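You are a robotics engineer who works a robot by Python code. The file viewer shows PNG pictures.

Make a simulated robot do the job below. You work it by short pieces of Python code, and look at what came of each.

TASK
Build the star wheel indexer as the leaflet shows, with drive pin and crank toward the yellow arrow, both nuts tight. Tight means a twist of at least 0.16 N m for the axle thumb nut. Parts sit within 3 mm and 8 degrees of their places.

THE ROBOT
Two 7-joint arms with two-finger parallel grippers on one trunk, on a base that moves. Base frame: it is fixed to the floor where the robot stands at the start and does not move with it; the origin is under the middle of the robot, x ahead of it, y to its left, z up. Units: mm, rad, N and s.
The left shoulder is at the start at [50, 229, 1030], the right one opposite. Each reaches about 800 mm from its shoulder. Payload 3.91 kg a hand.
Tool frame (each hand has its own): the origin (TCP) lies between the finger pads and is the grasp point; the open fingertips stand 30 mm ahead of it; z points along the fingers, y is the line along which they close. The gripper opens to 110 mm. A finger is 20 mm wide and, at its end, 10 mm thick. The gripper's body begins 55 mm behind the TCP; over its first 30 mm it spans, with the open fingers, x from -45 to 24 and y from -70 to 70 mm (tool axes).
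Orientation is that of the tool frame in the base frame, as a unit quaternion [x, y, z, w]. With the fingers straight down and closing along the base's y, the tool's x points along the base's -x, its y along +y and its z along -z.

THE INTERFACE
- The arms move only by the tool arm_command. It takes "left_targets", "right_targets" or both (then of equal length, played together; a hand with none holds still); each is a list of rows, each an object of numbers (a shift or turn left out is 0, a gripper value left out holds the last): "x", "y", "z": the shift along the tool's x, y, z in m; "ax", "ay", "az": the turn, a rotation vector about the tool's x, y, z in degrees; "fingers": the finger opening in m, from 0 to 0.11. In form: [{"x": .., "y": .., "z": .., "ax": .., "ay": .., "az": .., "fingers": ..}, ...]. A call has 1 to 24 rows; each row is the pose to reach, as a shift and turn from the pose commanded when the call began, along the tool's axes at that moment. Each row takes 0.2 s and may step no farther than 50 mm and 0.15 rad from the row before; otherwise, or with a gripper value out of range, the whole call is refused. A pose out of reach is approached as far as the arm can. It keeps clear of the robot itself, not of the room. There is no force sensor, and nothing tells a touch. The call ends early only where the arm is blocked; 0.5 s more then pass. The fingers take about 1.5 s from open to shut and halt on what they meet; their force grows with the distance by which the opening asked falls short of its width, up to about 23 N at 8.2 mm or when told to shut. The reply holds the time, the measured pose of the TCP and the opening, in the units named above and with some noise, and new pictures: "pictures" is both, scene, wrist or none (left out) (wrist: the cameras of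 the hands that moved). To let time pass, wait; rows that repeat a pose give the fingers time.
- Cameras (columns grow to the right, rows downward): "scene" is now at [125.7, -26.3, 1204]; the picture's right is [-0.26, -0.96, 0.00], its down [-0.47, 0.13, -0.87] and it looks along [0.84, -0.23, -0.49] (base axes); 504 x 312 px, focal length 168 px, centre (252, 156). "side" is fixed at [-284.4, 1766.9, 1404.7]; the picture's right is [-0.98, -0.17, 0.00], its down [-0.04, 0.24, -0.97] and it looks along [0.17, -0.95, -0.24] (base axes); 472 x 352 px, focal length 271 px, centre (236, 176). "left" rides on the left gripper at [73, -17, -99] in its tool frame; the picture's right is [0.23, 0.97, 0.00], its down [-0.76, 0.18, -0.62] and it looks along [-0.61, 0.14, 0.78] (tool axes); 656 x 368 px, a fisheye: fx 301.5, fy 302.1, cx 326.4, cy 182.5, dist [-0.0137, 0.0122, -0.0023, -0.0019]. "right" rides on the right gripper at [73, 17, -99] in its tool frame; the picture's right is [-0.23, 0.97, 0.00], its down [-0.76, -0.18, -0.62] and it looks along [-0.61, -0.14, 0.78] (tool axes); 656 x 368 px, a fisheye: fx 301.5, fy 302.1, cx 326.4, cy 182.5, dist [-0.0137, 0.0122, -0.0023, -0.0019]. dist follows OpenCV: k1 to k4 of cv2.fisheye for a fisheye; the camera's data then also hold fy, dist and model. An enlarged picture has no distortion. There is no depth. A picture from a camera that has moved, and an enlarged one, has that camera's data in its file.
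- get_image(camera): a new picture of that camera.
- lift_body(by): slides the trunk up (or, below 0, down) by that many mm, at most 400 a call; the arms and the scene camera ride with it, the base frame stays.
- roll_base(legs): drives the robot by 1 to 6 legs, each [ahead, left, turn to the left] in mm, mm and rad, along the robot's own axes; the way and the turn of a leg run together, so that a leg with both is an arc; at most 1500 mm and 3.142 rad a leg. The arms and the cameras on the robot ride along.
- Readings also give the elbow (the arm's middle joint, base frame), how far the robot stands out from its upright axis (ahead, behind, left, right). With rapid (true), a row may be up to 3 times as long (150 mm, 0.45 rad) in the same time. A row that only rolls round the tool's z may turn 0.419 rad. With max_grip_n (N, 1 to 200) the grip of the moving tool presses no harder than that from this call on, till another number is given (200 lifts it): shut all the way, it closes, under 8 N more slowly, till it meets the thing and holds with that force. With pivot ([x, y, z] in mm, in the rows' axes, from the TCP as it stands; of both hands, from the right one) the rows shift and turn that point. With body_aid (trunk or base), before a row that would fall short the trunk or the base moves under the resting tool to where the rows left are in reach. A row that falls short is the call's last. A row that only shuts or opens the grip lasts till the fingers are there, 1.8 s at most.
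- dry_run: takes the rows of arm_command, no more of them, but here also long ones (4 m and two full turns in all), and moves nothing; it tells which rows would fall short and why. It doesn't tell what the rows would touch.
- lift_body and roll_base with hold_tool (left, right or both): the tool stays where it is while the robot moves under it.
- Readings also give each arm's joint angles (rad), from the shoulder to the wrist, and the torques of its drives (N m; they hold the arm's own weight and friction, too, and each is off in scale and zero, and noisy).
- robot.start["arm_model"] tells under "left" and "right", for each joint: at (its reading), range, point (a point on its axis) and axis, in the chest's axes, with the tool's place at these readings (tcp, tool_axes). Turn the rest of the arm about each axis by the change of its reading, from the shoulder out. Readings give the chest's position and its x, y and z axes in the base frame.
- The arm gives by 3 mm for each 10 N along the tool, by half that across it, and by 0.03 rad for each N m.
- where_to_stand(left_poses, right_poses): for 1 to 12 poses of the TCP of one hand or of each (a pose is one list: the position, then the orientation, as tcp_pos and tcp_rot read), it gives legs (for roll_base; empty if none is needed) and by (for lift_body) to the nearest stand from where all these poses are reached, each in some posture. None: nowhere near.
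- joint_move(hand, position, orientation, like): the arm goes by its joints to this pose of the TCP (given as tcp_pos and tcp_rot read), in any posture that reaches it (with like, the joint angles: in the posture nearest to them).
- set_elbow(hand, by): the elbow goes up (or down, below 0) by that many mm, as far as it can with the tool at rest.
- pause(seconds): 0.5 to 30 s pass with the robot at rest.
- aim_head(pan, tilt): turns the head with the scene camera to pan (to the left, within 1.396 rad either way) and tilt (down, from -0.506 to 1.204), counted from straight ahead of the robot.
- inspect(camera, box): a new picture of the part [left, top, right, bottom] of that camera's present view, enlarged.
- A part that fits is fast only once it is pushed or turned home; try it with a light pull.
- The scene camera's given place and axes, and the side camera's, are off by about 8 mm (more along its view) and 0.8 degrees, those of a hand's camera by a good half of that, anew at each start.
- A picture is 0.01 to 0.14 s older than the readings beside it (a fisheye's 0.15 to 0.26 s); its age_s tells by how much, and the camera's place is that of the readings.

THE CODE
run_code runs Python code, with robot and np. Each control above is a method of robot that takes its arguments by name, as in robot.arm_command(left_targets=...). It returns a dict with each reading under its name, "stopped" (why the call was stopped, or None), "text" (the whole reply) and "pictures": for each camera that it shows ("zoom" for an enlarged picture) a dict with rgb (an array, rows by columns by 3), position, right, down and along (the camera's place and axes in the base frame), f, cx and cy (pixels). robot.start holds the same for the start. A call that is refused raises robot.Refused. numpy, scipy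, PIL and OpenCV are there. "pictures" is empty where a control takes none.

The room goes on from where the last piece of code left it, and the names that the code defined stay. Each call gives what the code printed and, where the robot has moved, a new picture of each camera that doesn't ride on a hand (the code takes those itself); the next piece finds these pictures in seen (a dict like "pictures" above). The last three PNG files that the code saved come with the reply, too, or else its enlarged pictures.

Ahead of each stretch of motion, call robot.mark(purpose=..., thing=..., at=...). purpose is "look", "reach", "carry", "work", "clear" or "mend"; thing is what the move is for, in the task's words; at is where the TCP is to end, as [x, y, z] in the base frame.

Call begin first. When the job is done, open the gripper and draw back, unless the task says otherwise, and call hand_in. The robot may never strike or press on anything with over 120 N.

Request:
begin()

```text
The code runs in /workdir/runs/start0.
clock: 0.0
left_tcp_pos: [435.9, 359.3, 1178.9]
left_tcp_rot: [-0.001, 1.0, 0.0, 0.0]
left_width: 109.9
left_joint angles: [-0.405, 2.468, 0.702, 1.176, 2.314, -1.918, 0.244]
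left_joint torques: [8.32, 7.75, 3.59, -4.03, 0.01, -0.03, 0.18]
left_elbow: [161.5, 412.4, 1251.4]
right_tcp_pos: [349.4, -49.0, 1242.9]
right_tcp_rot: [0.0, 1.0, 0.0, 0.001]
right_width: 110.1
right_joint angles: [2.595, 0.211, -1.733, 1.15, -0.642, 2.011, -2.066]
right_joint torques: [8.44, 2.24, 4.26, -3.5, -0.01, -0.12, -0.07]
right_elbow: [214.6, -275.0, 1289.6]
trunk travel left (down, up): [-250.0, 253.0]
robot x, y, heading: [0.7, 1.5, -0.0]
stands out: [481.0, 295.0, 484.0, 342.0]
chest position: [1.1, -0.6, 1029.8]
chest axes: [[1.0, 0.0, 0.0], [0.0, 1.0, 0.0], [0.0, 0.0, 1.0]]
head pan, tilt: [-0.267, 0.511]
at 0 s; pictures: scene, side
```

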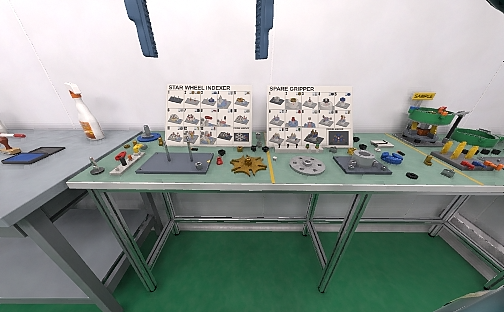

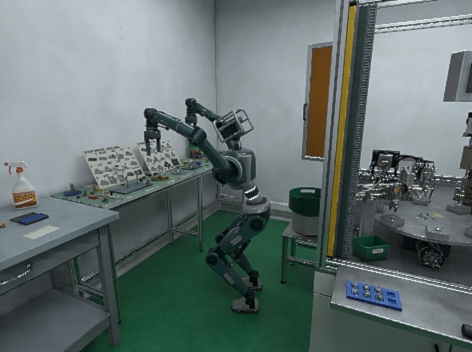

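```python
from PIL import Image
import cv2, json
print(robot.start.keys())
print(robot.start['arm_model'])
def save(p,name,scale=1):
    im=Image.fromarray(np.asarray(p['rgb']).astype('uint8'))
    if scale!=1: im=im.resize((int(im.width*scale),int(im.height*scale)),Image.LANCZOS)
    im.save(name)
r=robot.inspect(camera='scene',box=[160,80,260,150])
print(r['text']); p=r['pictures']['zoom']; print(p['rgb'].shape,{k:v for k,v in p.items() if k!='rgb'})
save(p,'a.png')
r=robot.inspect(camera='scene',box=[80,120,180,190]); save(r['pictures']['zoom'],'b.png')
r=robot.inspect(camera='scene',box=[180,125,280,190]); save(r['pictures']['zoom'],'c.png')
```

```text
dict_keys(['stopped', 'text', 'clock', 'left_tcp_pos', 'left_tcp_rot', 'left_width', 'left_joint angles', 'left_joint torques', 'left_elbow', 'right_tcp_pos', 'right_tcp_rot', 'right_width', 'right_joint angles', 'right_joint torques', 'right_elbow', 'trunk travel left (down, up)', 'robot x, y, heading', 'stands out', 'chest position', 'chest axes', 'head pan, tilt', 'pictures', 'arm_model'])
{'left': {'at': [-0.40457, 2.46842, 0.7011, 1.17618, 2.31466, -1.91724, 0.24347], 'range': [[-1.15192, 2.96706], [-0.40143, 2.56563], [-2.56563, 2.56563], [0.03491, 2.51327], [-2.86234, 2.86234], [-2.00713, 2.00713], [-3.00197, 3.00197]], 'point': [[50.0, 164.6, 0.0], [50.0, 229.0, 0.0], [78.6, 287.0, 66.8], [162.6, 412.2, 224.2], [249.3, 405.9, 269.6], [435.5, 359.8, 338.9], [435.6, 359.8, 283.9]], 'axis': [[0.0, -1.0, 0.0], [0.9193, 0.0, -0.3936], [-0.3077, -0.6235, -0.7187], [0.4055, 0.5974, -0.6918], [-0.9129, 0.2259, -0.3401], [-0.2401, -0.9707, -0.0002], [-0.0005, -0.0001, 1.0]], 'slides': [False, False, False, False, False, False, False], 'tcp': [435.6, 359.8, 148.9], 'tool_axes': [[-1.0, -0.0011, -0.0005], [-0.0011, 1.0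, 0.0001], [0.0005, 0.0001, -1.0]]}, 'right': {'at': [2.59496, 0.21136, -1.73259, 1.15087, -0.64193, 2.00992, -2.06734], 'range': [[-1.15192, 2.96706], [-0.40143, 2.56563], [-2.56563, 2.56563], [0.03491, 2.51327], [-2.86234, 2.86234], [-2.00713, 2.00713], [-3.00197, 3.00197]], 'point': [[50.0, -164.6, 0.0], [50.0, -229.0, 0.0], [97.3, -248.5, 77.7], [212.5, -274.7, 260.8], [261.1, -210.1, 316.2], [349.1, -47.8, 403.0], [349.1, -47.7, 348.0]], 'axis': [[0.0, -1.0, 0.0], [0.8543, 0.0, -0.5198], [0.5082, -0.2098, 0.8353], [-0.8256, 0.1575, 0.5419], [0.4312, 0.7956, 0.4256], [-0.8792, 0.4764, 0.0002], [0.0001, 0.0005, -1.0]], 'slides': [False, False, False, False, False, False, False], 'tcp': [349.1, -47.7, 213.0], 'tool_axes': [[-1.0, 0.0001, -0.0001], [0.0001, 1.0, 0.0005], [0.0001, 0.0005, -1.0]]}}
4.46 times; it has an f, cx and cy of its own
(312, 504, 3) {'position': array([ 125.7,  -26.3, 1204. ]), 'right': array([-0.2634, -0.9647,  0.    ]), 'down': array([-0.4714,  0.1287, -0.8725]), 'along': array([ 0.8417, -0.2298, -0.4886]), 'f': 747.9, 'cx': 439.2, 'cy': 338.7, 'age_s': 0.046}
at 0 s; pictures: a.png, b.png, c.png
```

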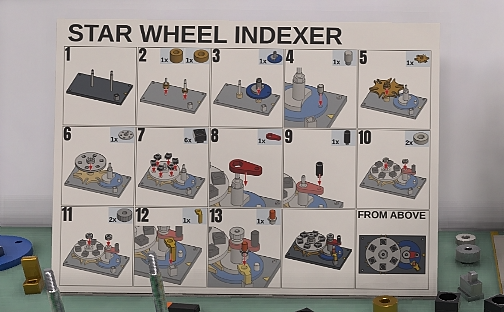

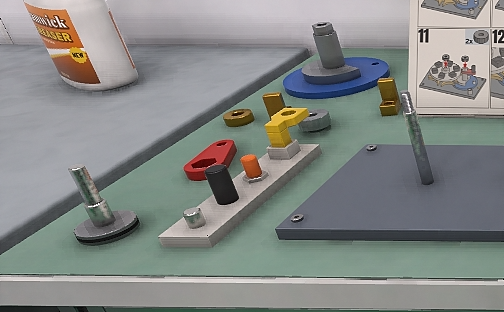

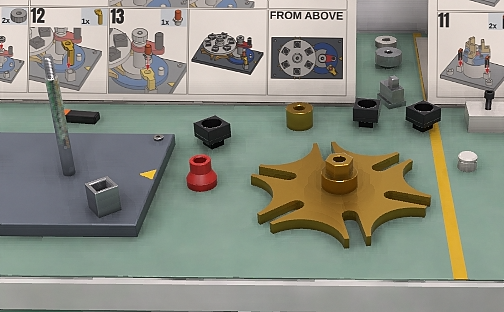

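```python
def zoom(cam,box,name=None,scale=2):
    r=robot.inspect(camera=cam,box=box); p=r['pictures']['zoom']
    if name: save(p,name,scale)
    return p
p=zoom('scene',[165,88,217,122],'a.png',3)
p=zoom('scene',[205,88,257,122],'b.png',3)
p=zoom('scene',[165,115,217,149],'c.png',3)
print(p['f'],p['rgb'].shape)
```

```text
1539.7 (312, 504, 3)
at 0 s; pictures: a.png, b.png, c.png
```

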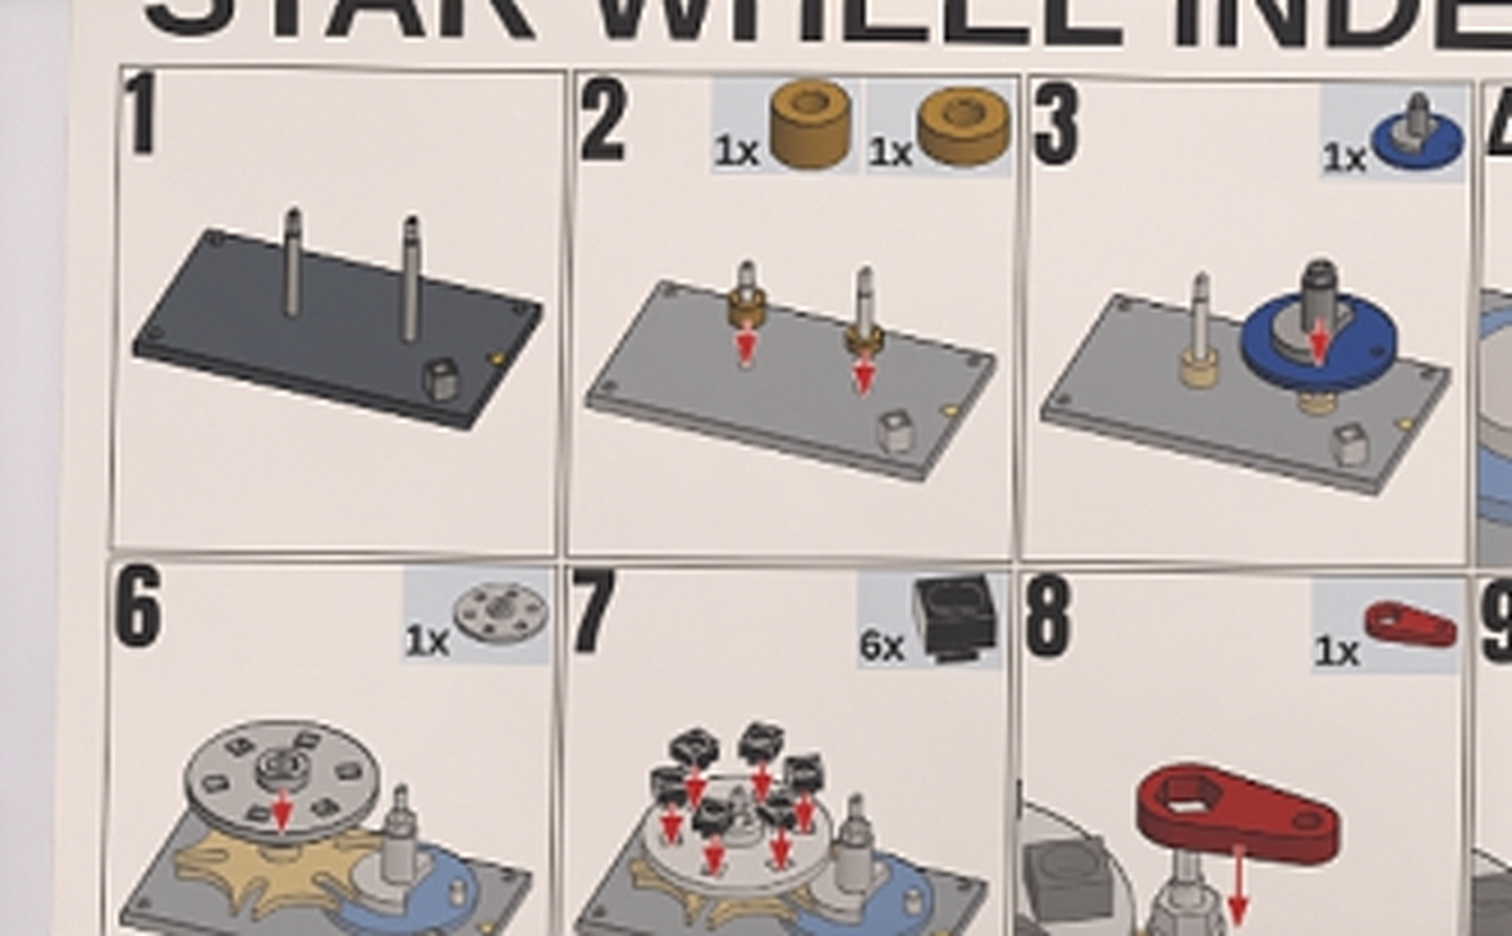

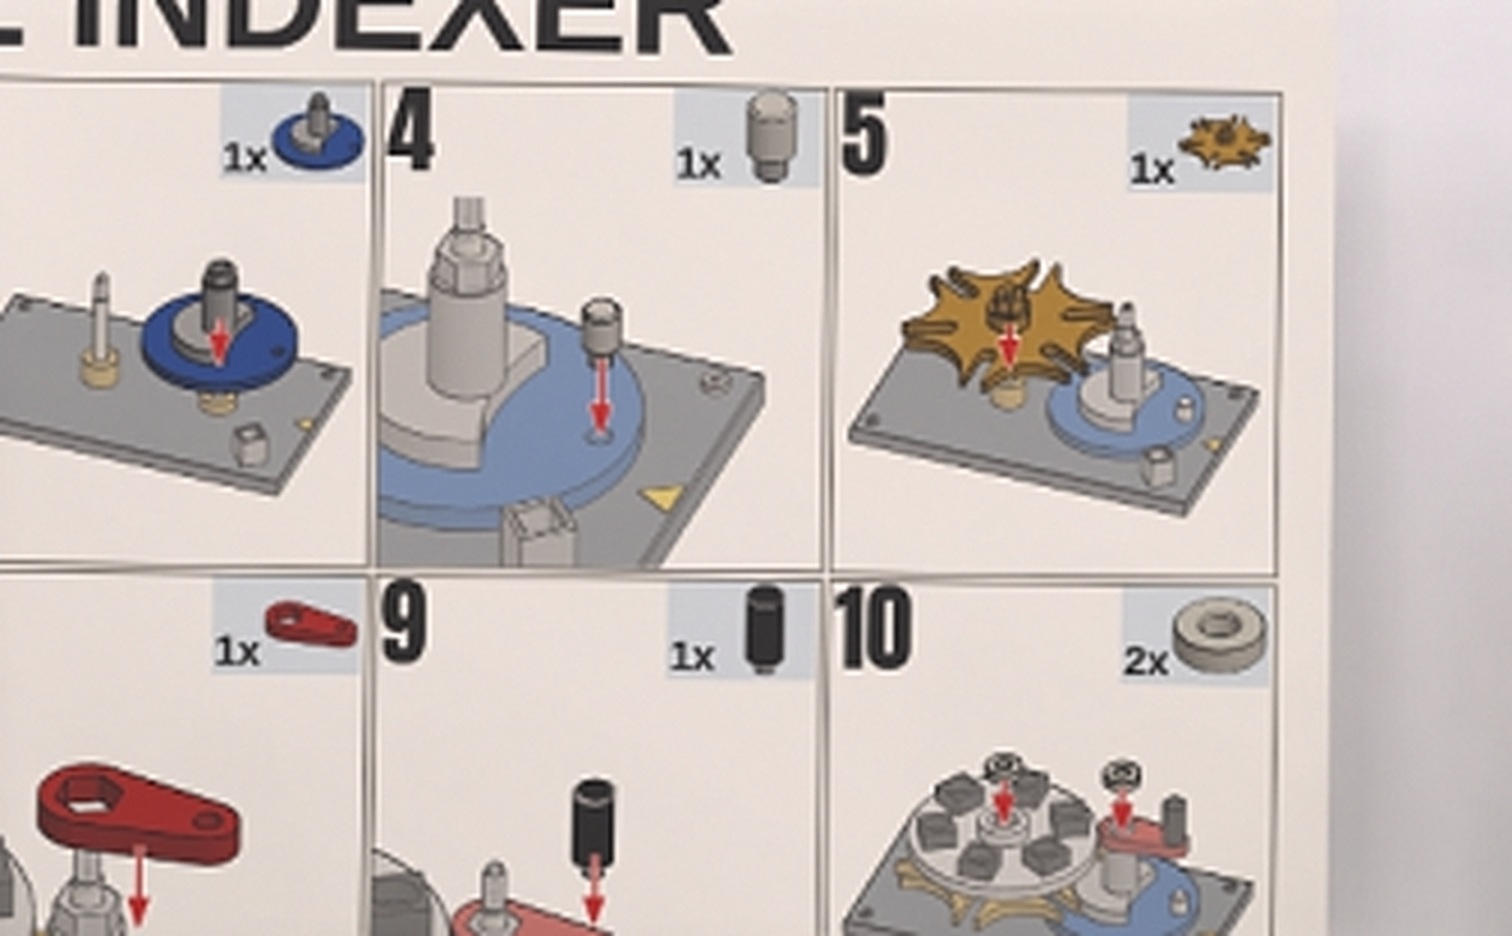

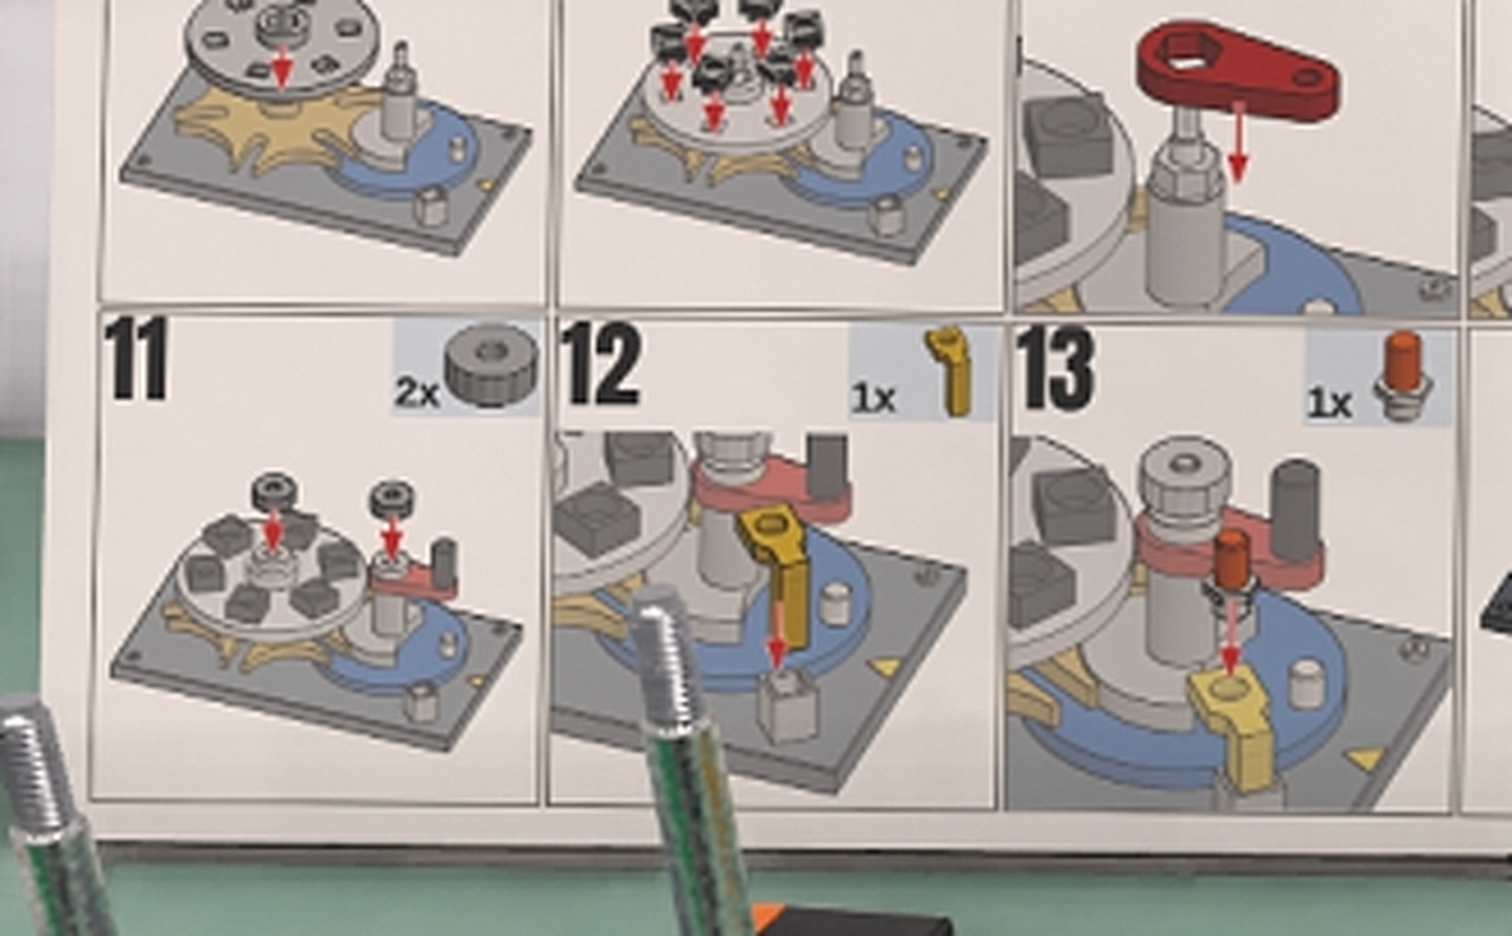

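```python
p=zoom('scene',[210,120,255,149],'a.png',3)
p=zoom('scene',[100,125,170,178],'b.png',3)
p=zoom('scene',[140,135,225,185],'c.png',3)
```

```text
at 0 s; pictures: a.png, b.png, c.png
```

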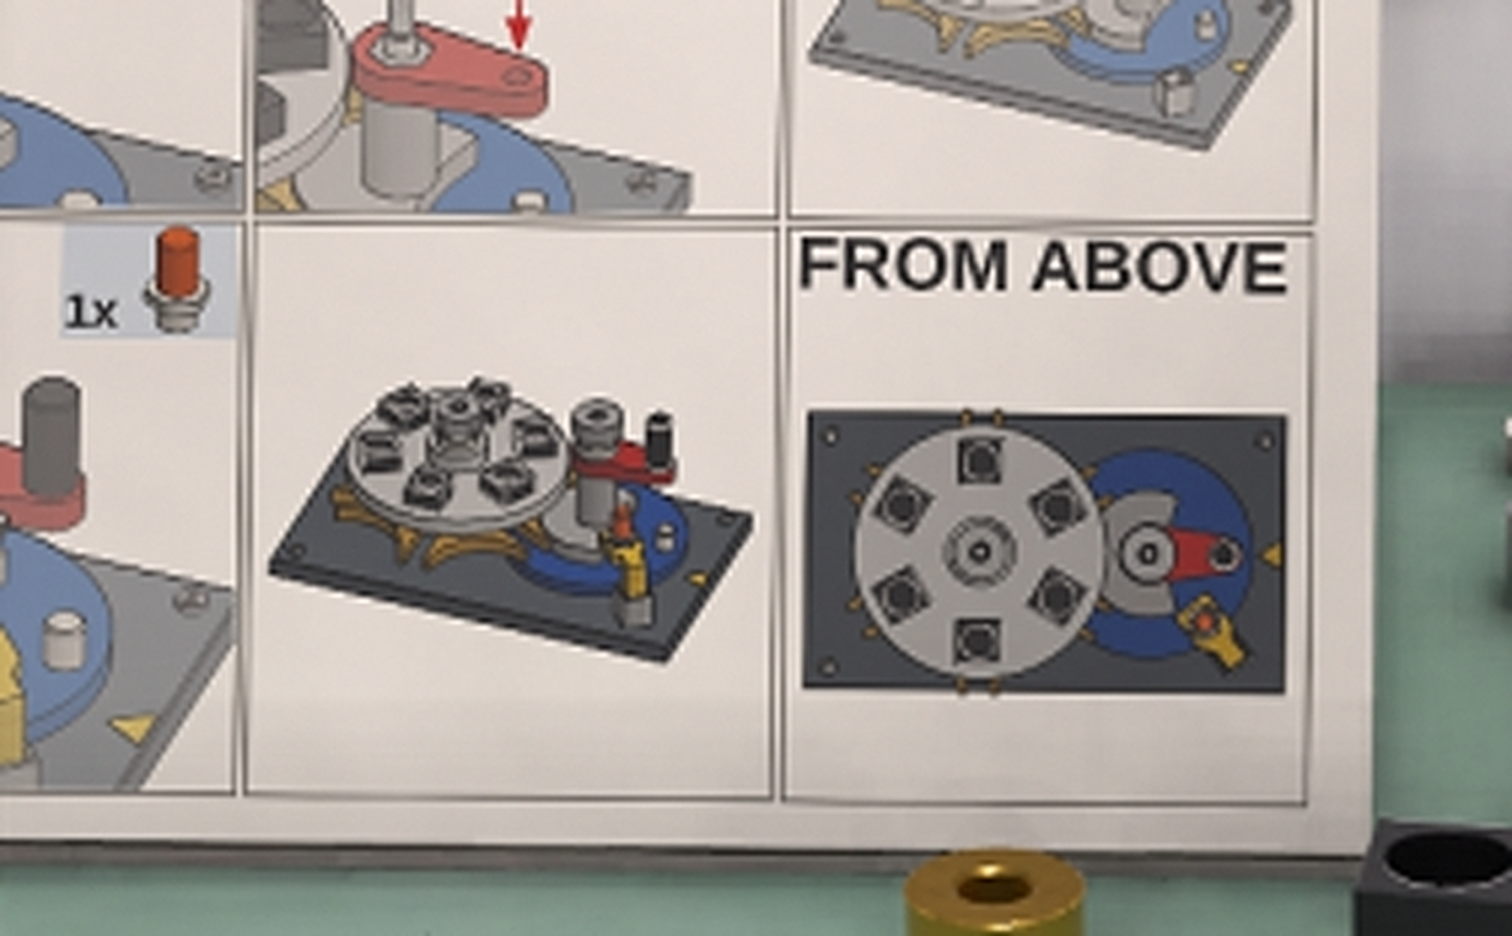

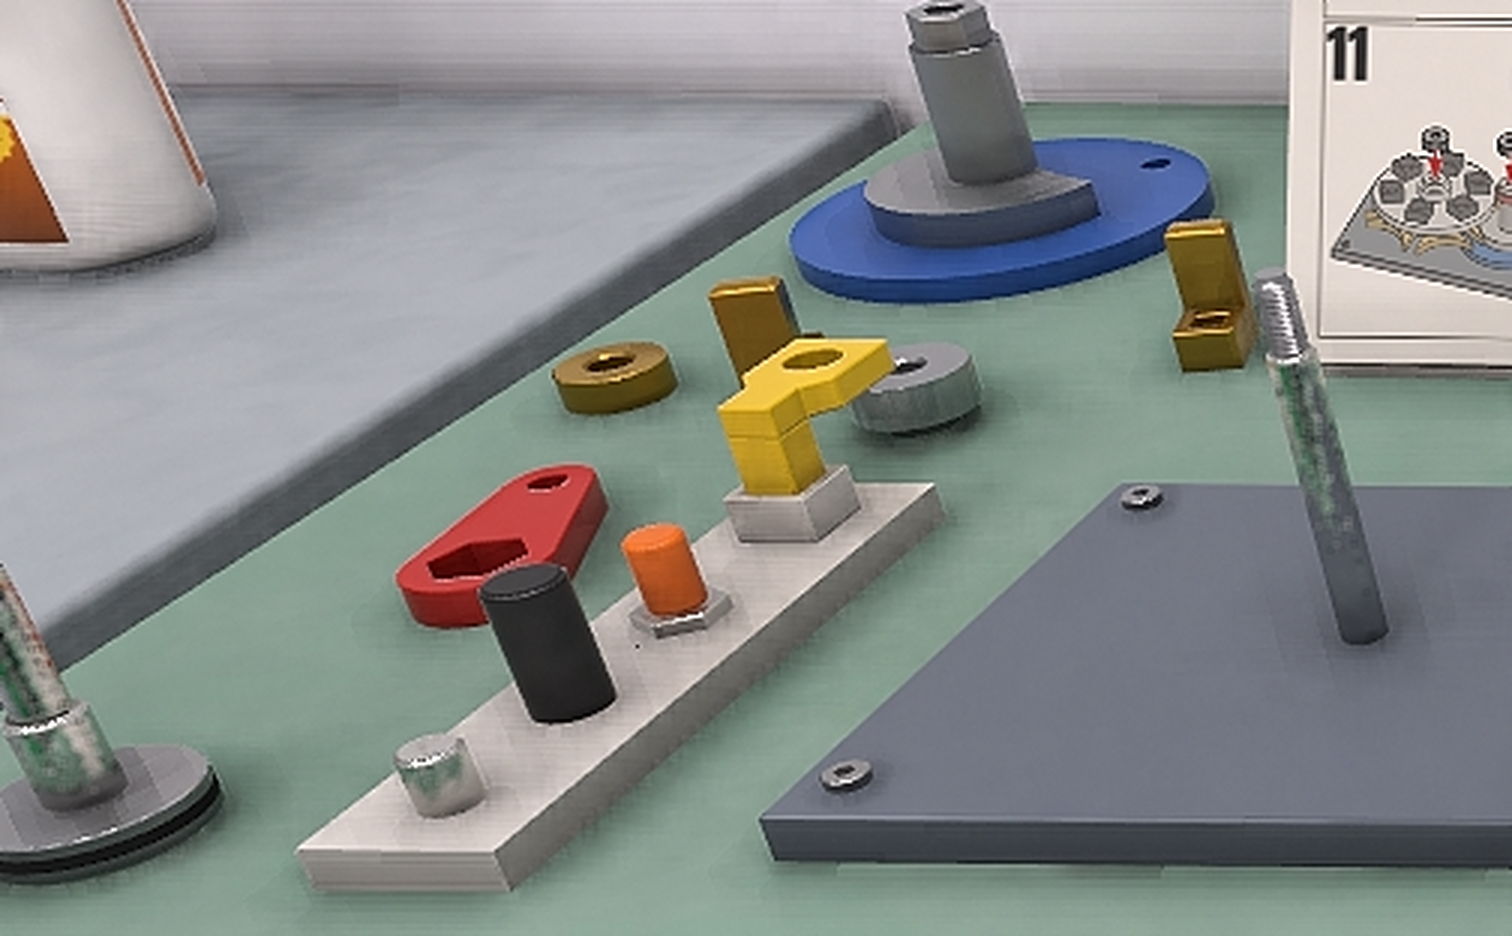

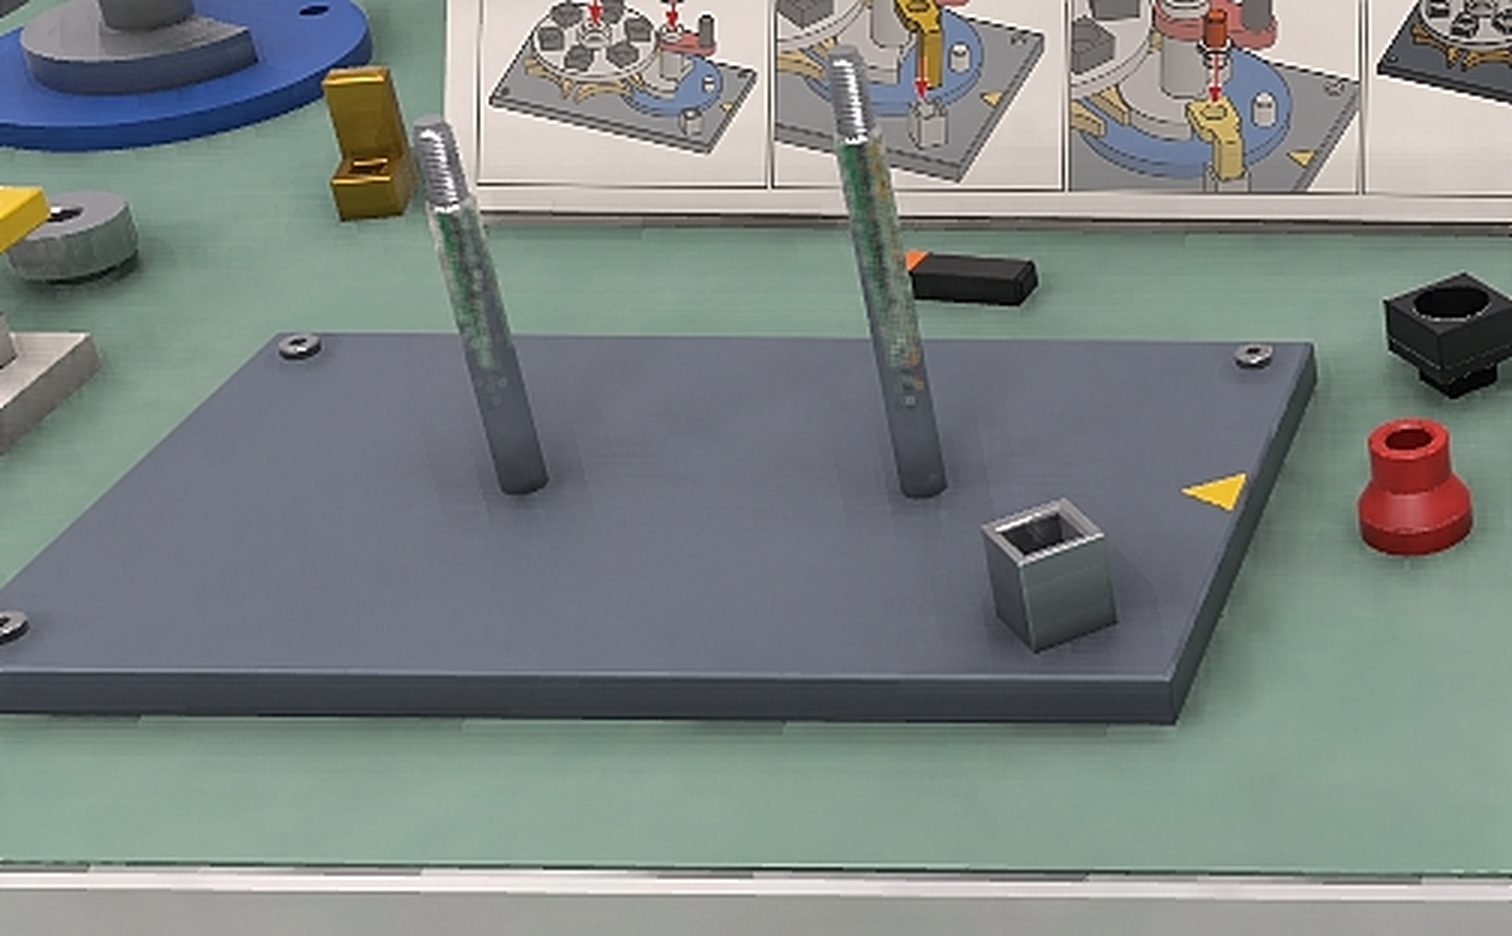

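```python
p=zoom('scene',[205,130,290,183],'a.png',3)
p=zoom('scene',[265,130,350,183],'b.png',3)
p=zoom('scene',[335,130,420,183],'c.png',3)
```

```text
at 0 s; pictures: a.png, b.png, c.png
```

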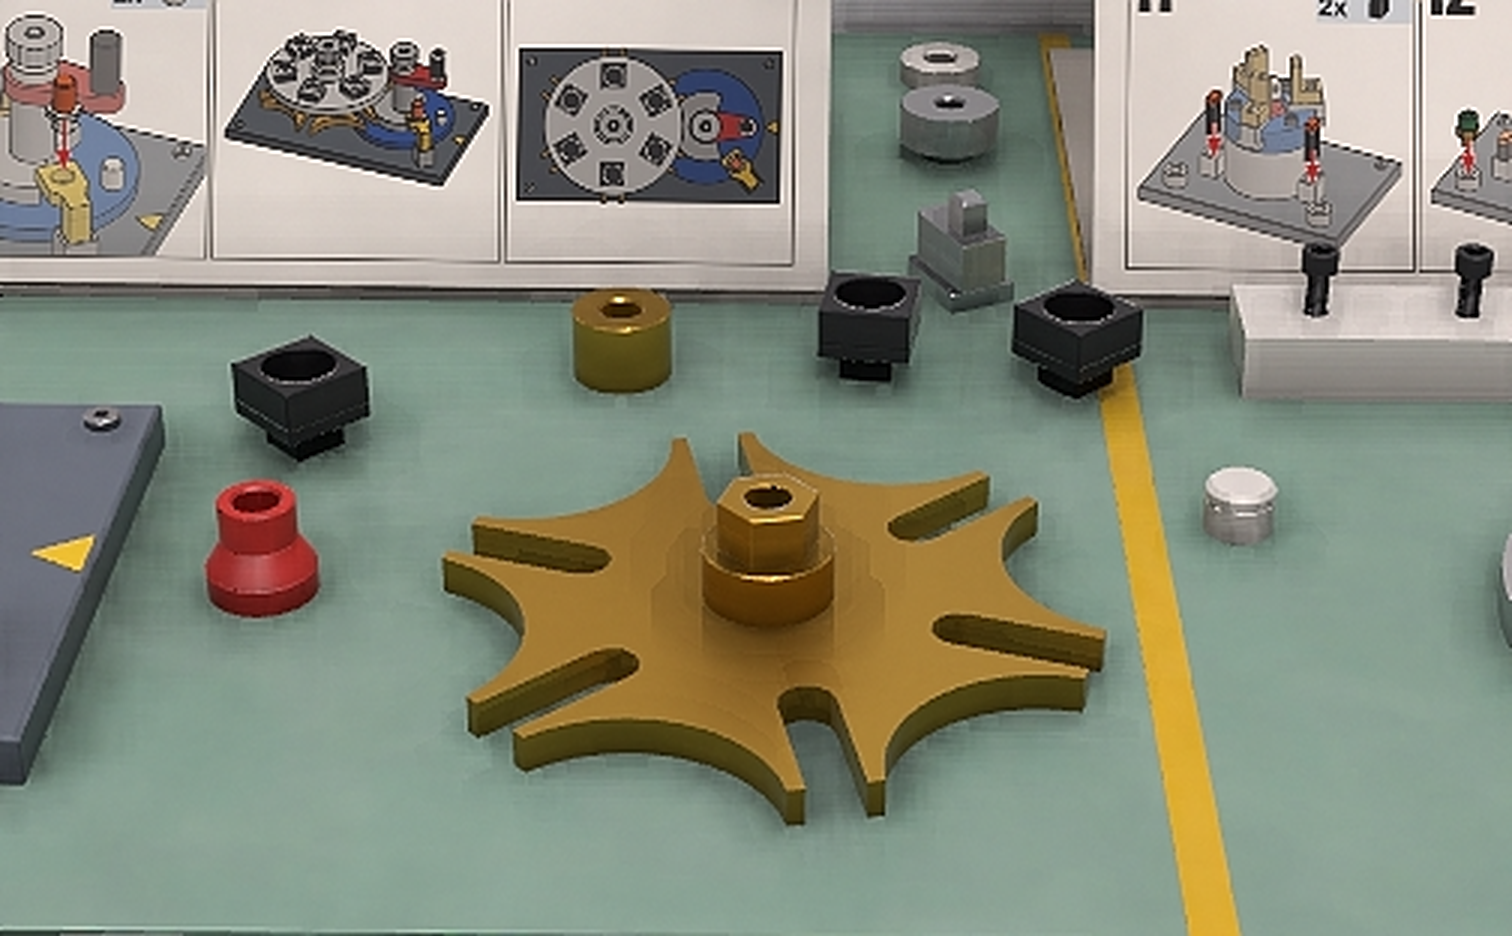

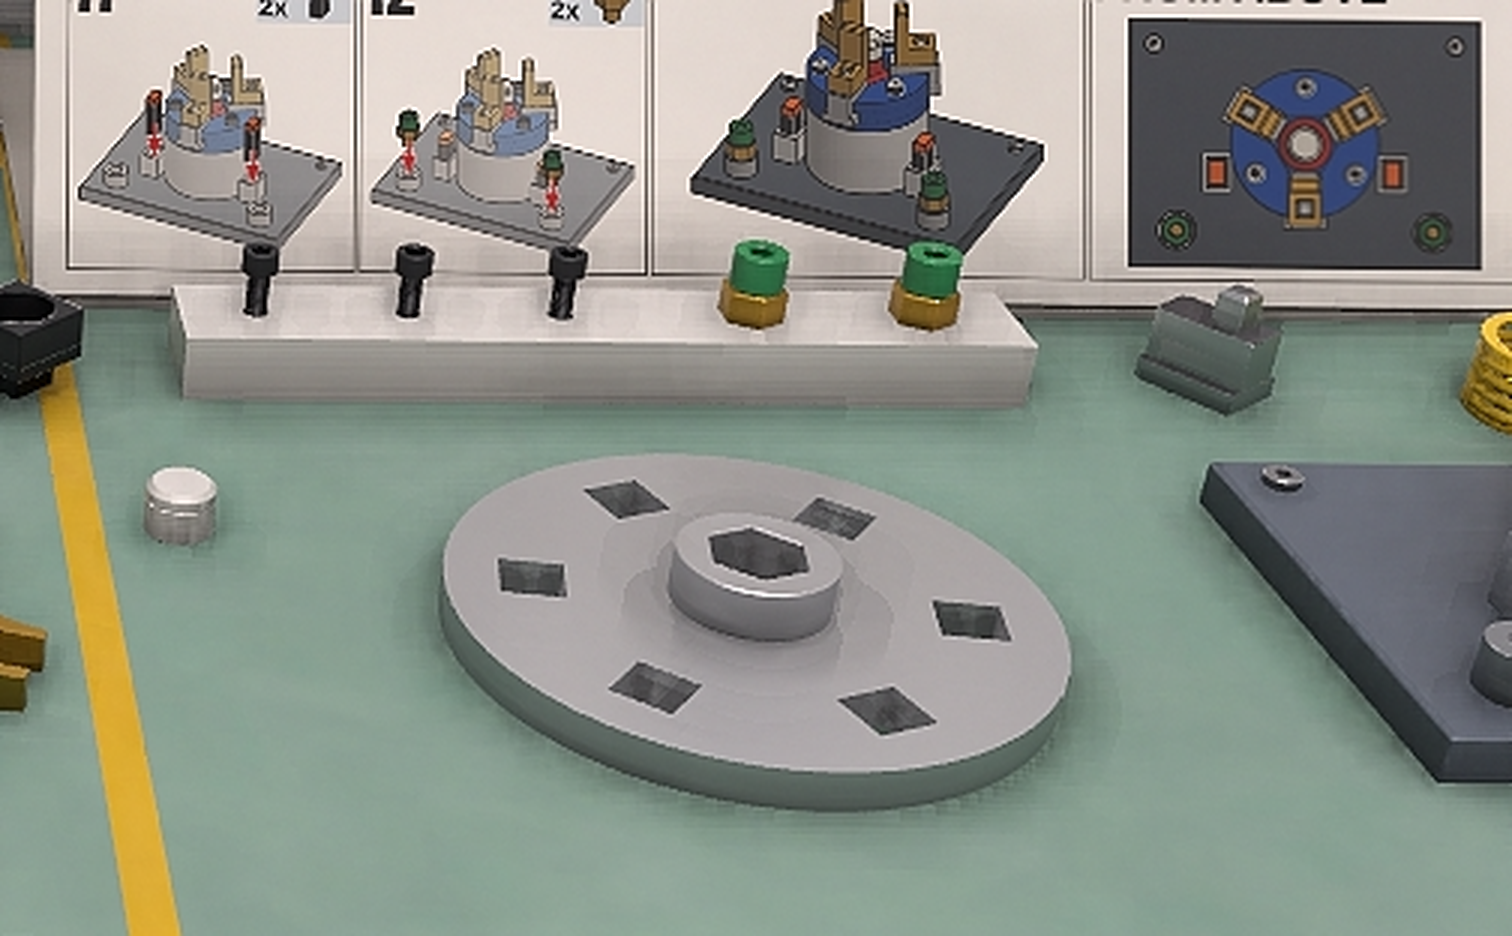

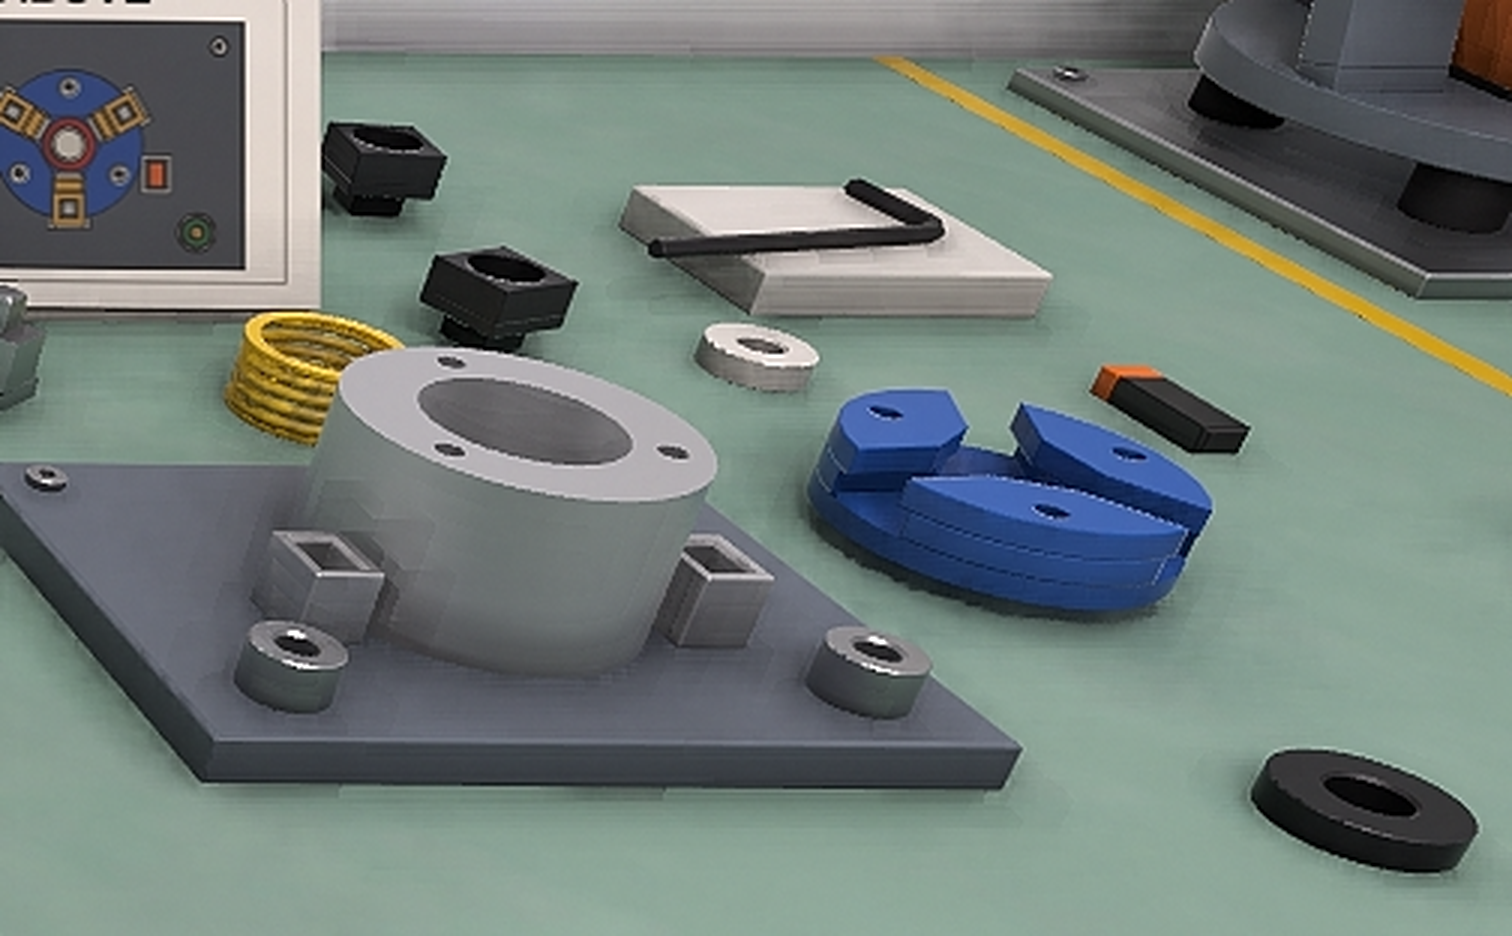

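```python
r=robot.get_image(camera='left'); pl=r['pictures']['left']; save(pl,'a.png',2); print({k:v for k,v in pl.items() if k!='rgb'})
r=robot.get_image(camera='right'); pr=r['pictures']['right']; save(pr,'b.png',2); print({k:v for k,v in pr.items() if k!='rgb'})
p=zoom('side',[50,130,210,230],'c.png',3)
```

```text
{'position': array([ 362.3,  343.3, 1277.5]), 'right': array([-2.276e-01,  9.738e-01,  7.000e-04]), 'down': array([0.7611, 0.1774, 0.6239]), 'along': array([ 0.6073,  0.1425, -0.7815]), 'f': 301.5, 'cx': 326.4, 'cy': 182.5, 'fy': 302.1, 'dist': array([-0.0137,  0.0122, -0.0023, -0.0019]), 'model': 'fisheye', 'age_s': 0.178}
{'position': array([ 276.1,  -31.2, 1340.2]), 'right': array([0.2265, 0.974 , 0.0014]), 'down': array([ 0.7621, -0.1781,  0.6225]), 'along': array([ 0.6066, -0.14  , -0.7827]), 'f': 301.5, 'cx': 326.4, 'cy': 182.5, 'fy': 302.1, 'dist': array([-0.0137,  0.0122, -0.0023, -0.0019]), 'model': 'fisheye', 'age_s': 0.175}
at 0 s; pictures: a.png, b.png, c.png
```

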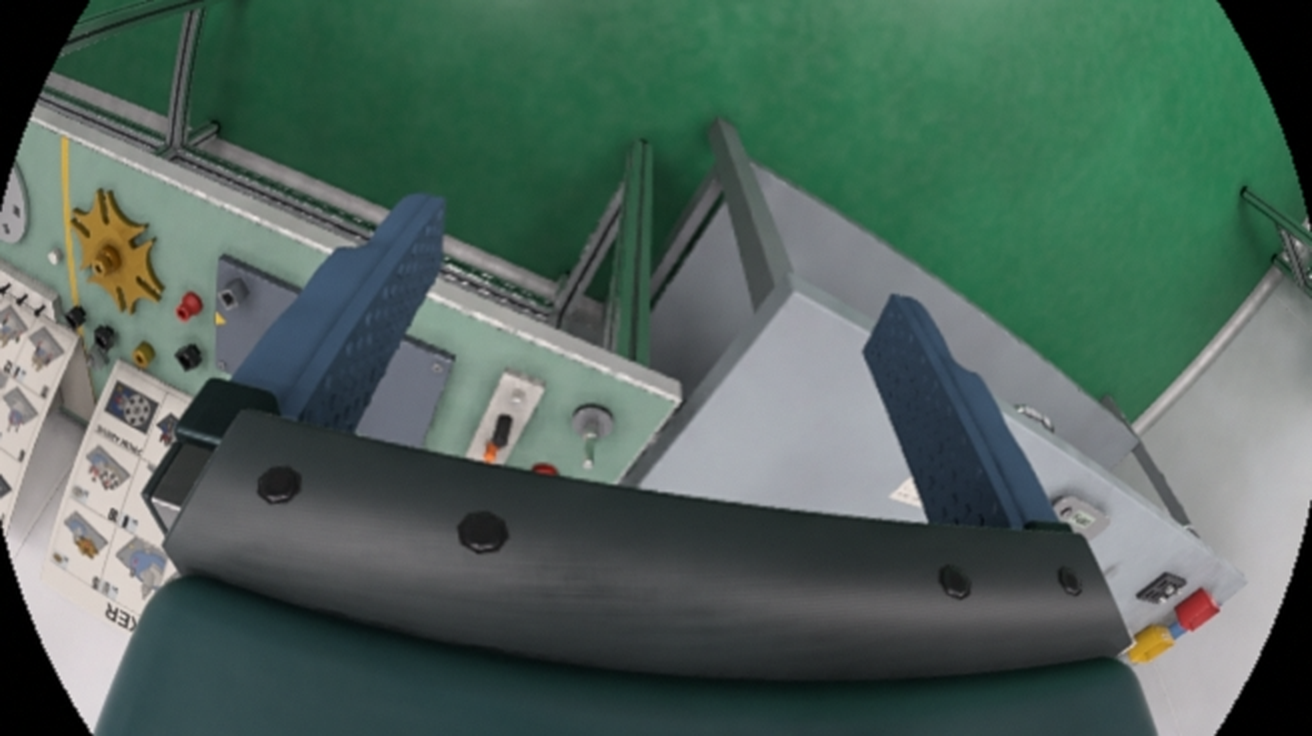

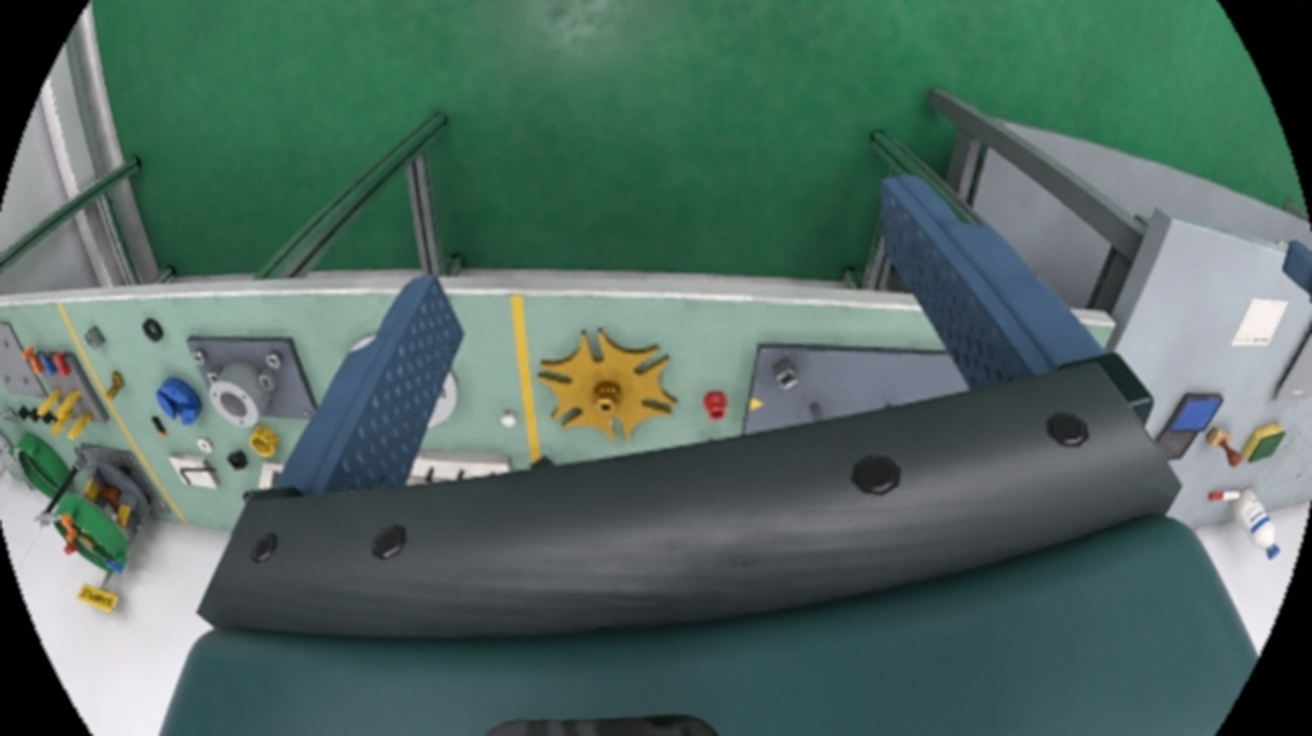

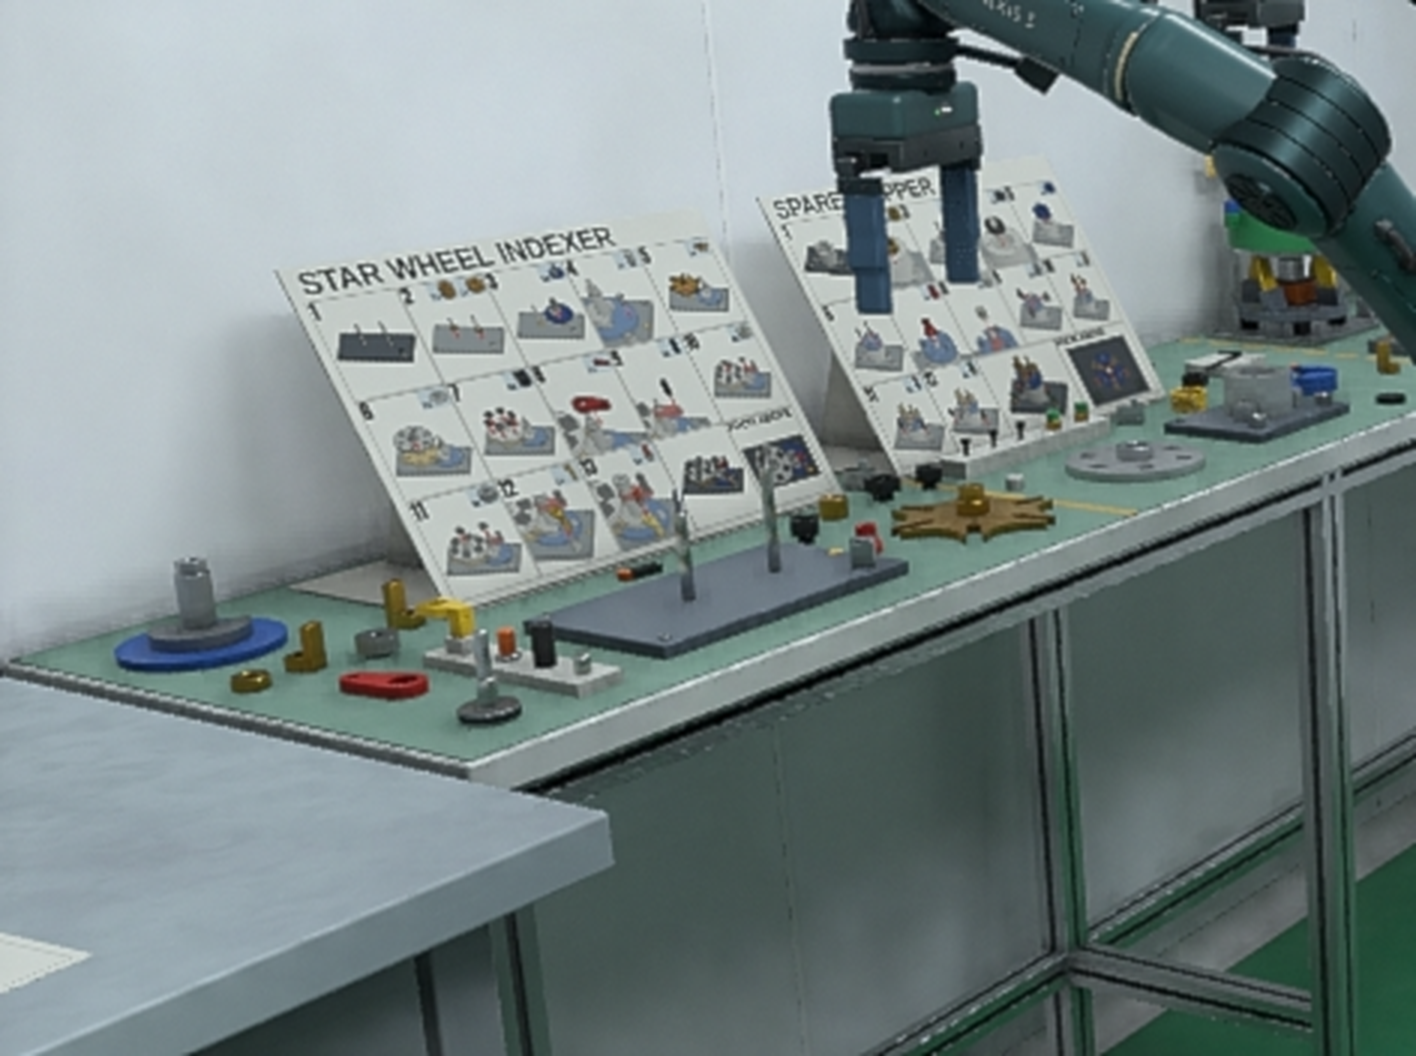

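```python
p=zoom('scene',[400,125,504,190],'a.png',3)
p=zoom('right',[0,130,160,280],'b.png',2)
p=zoom('scene',[240,120,280,170],'c.png',2)
```

```text
at 0 s; pictures: a.png, b.png, c.png
```

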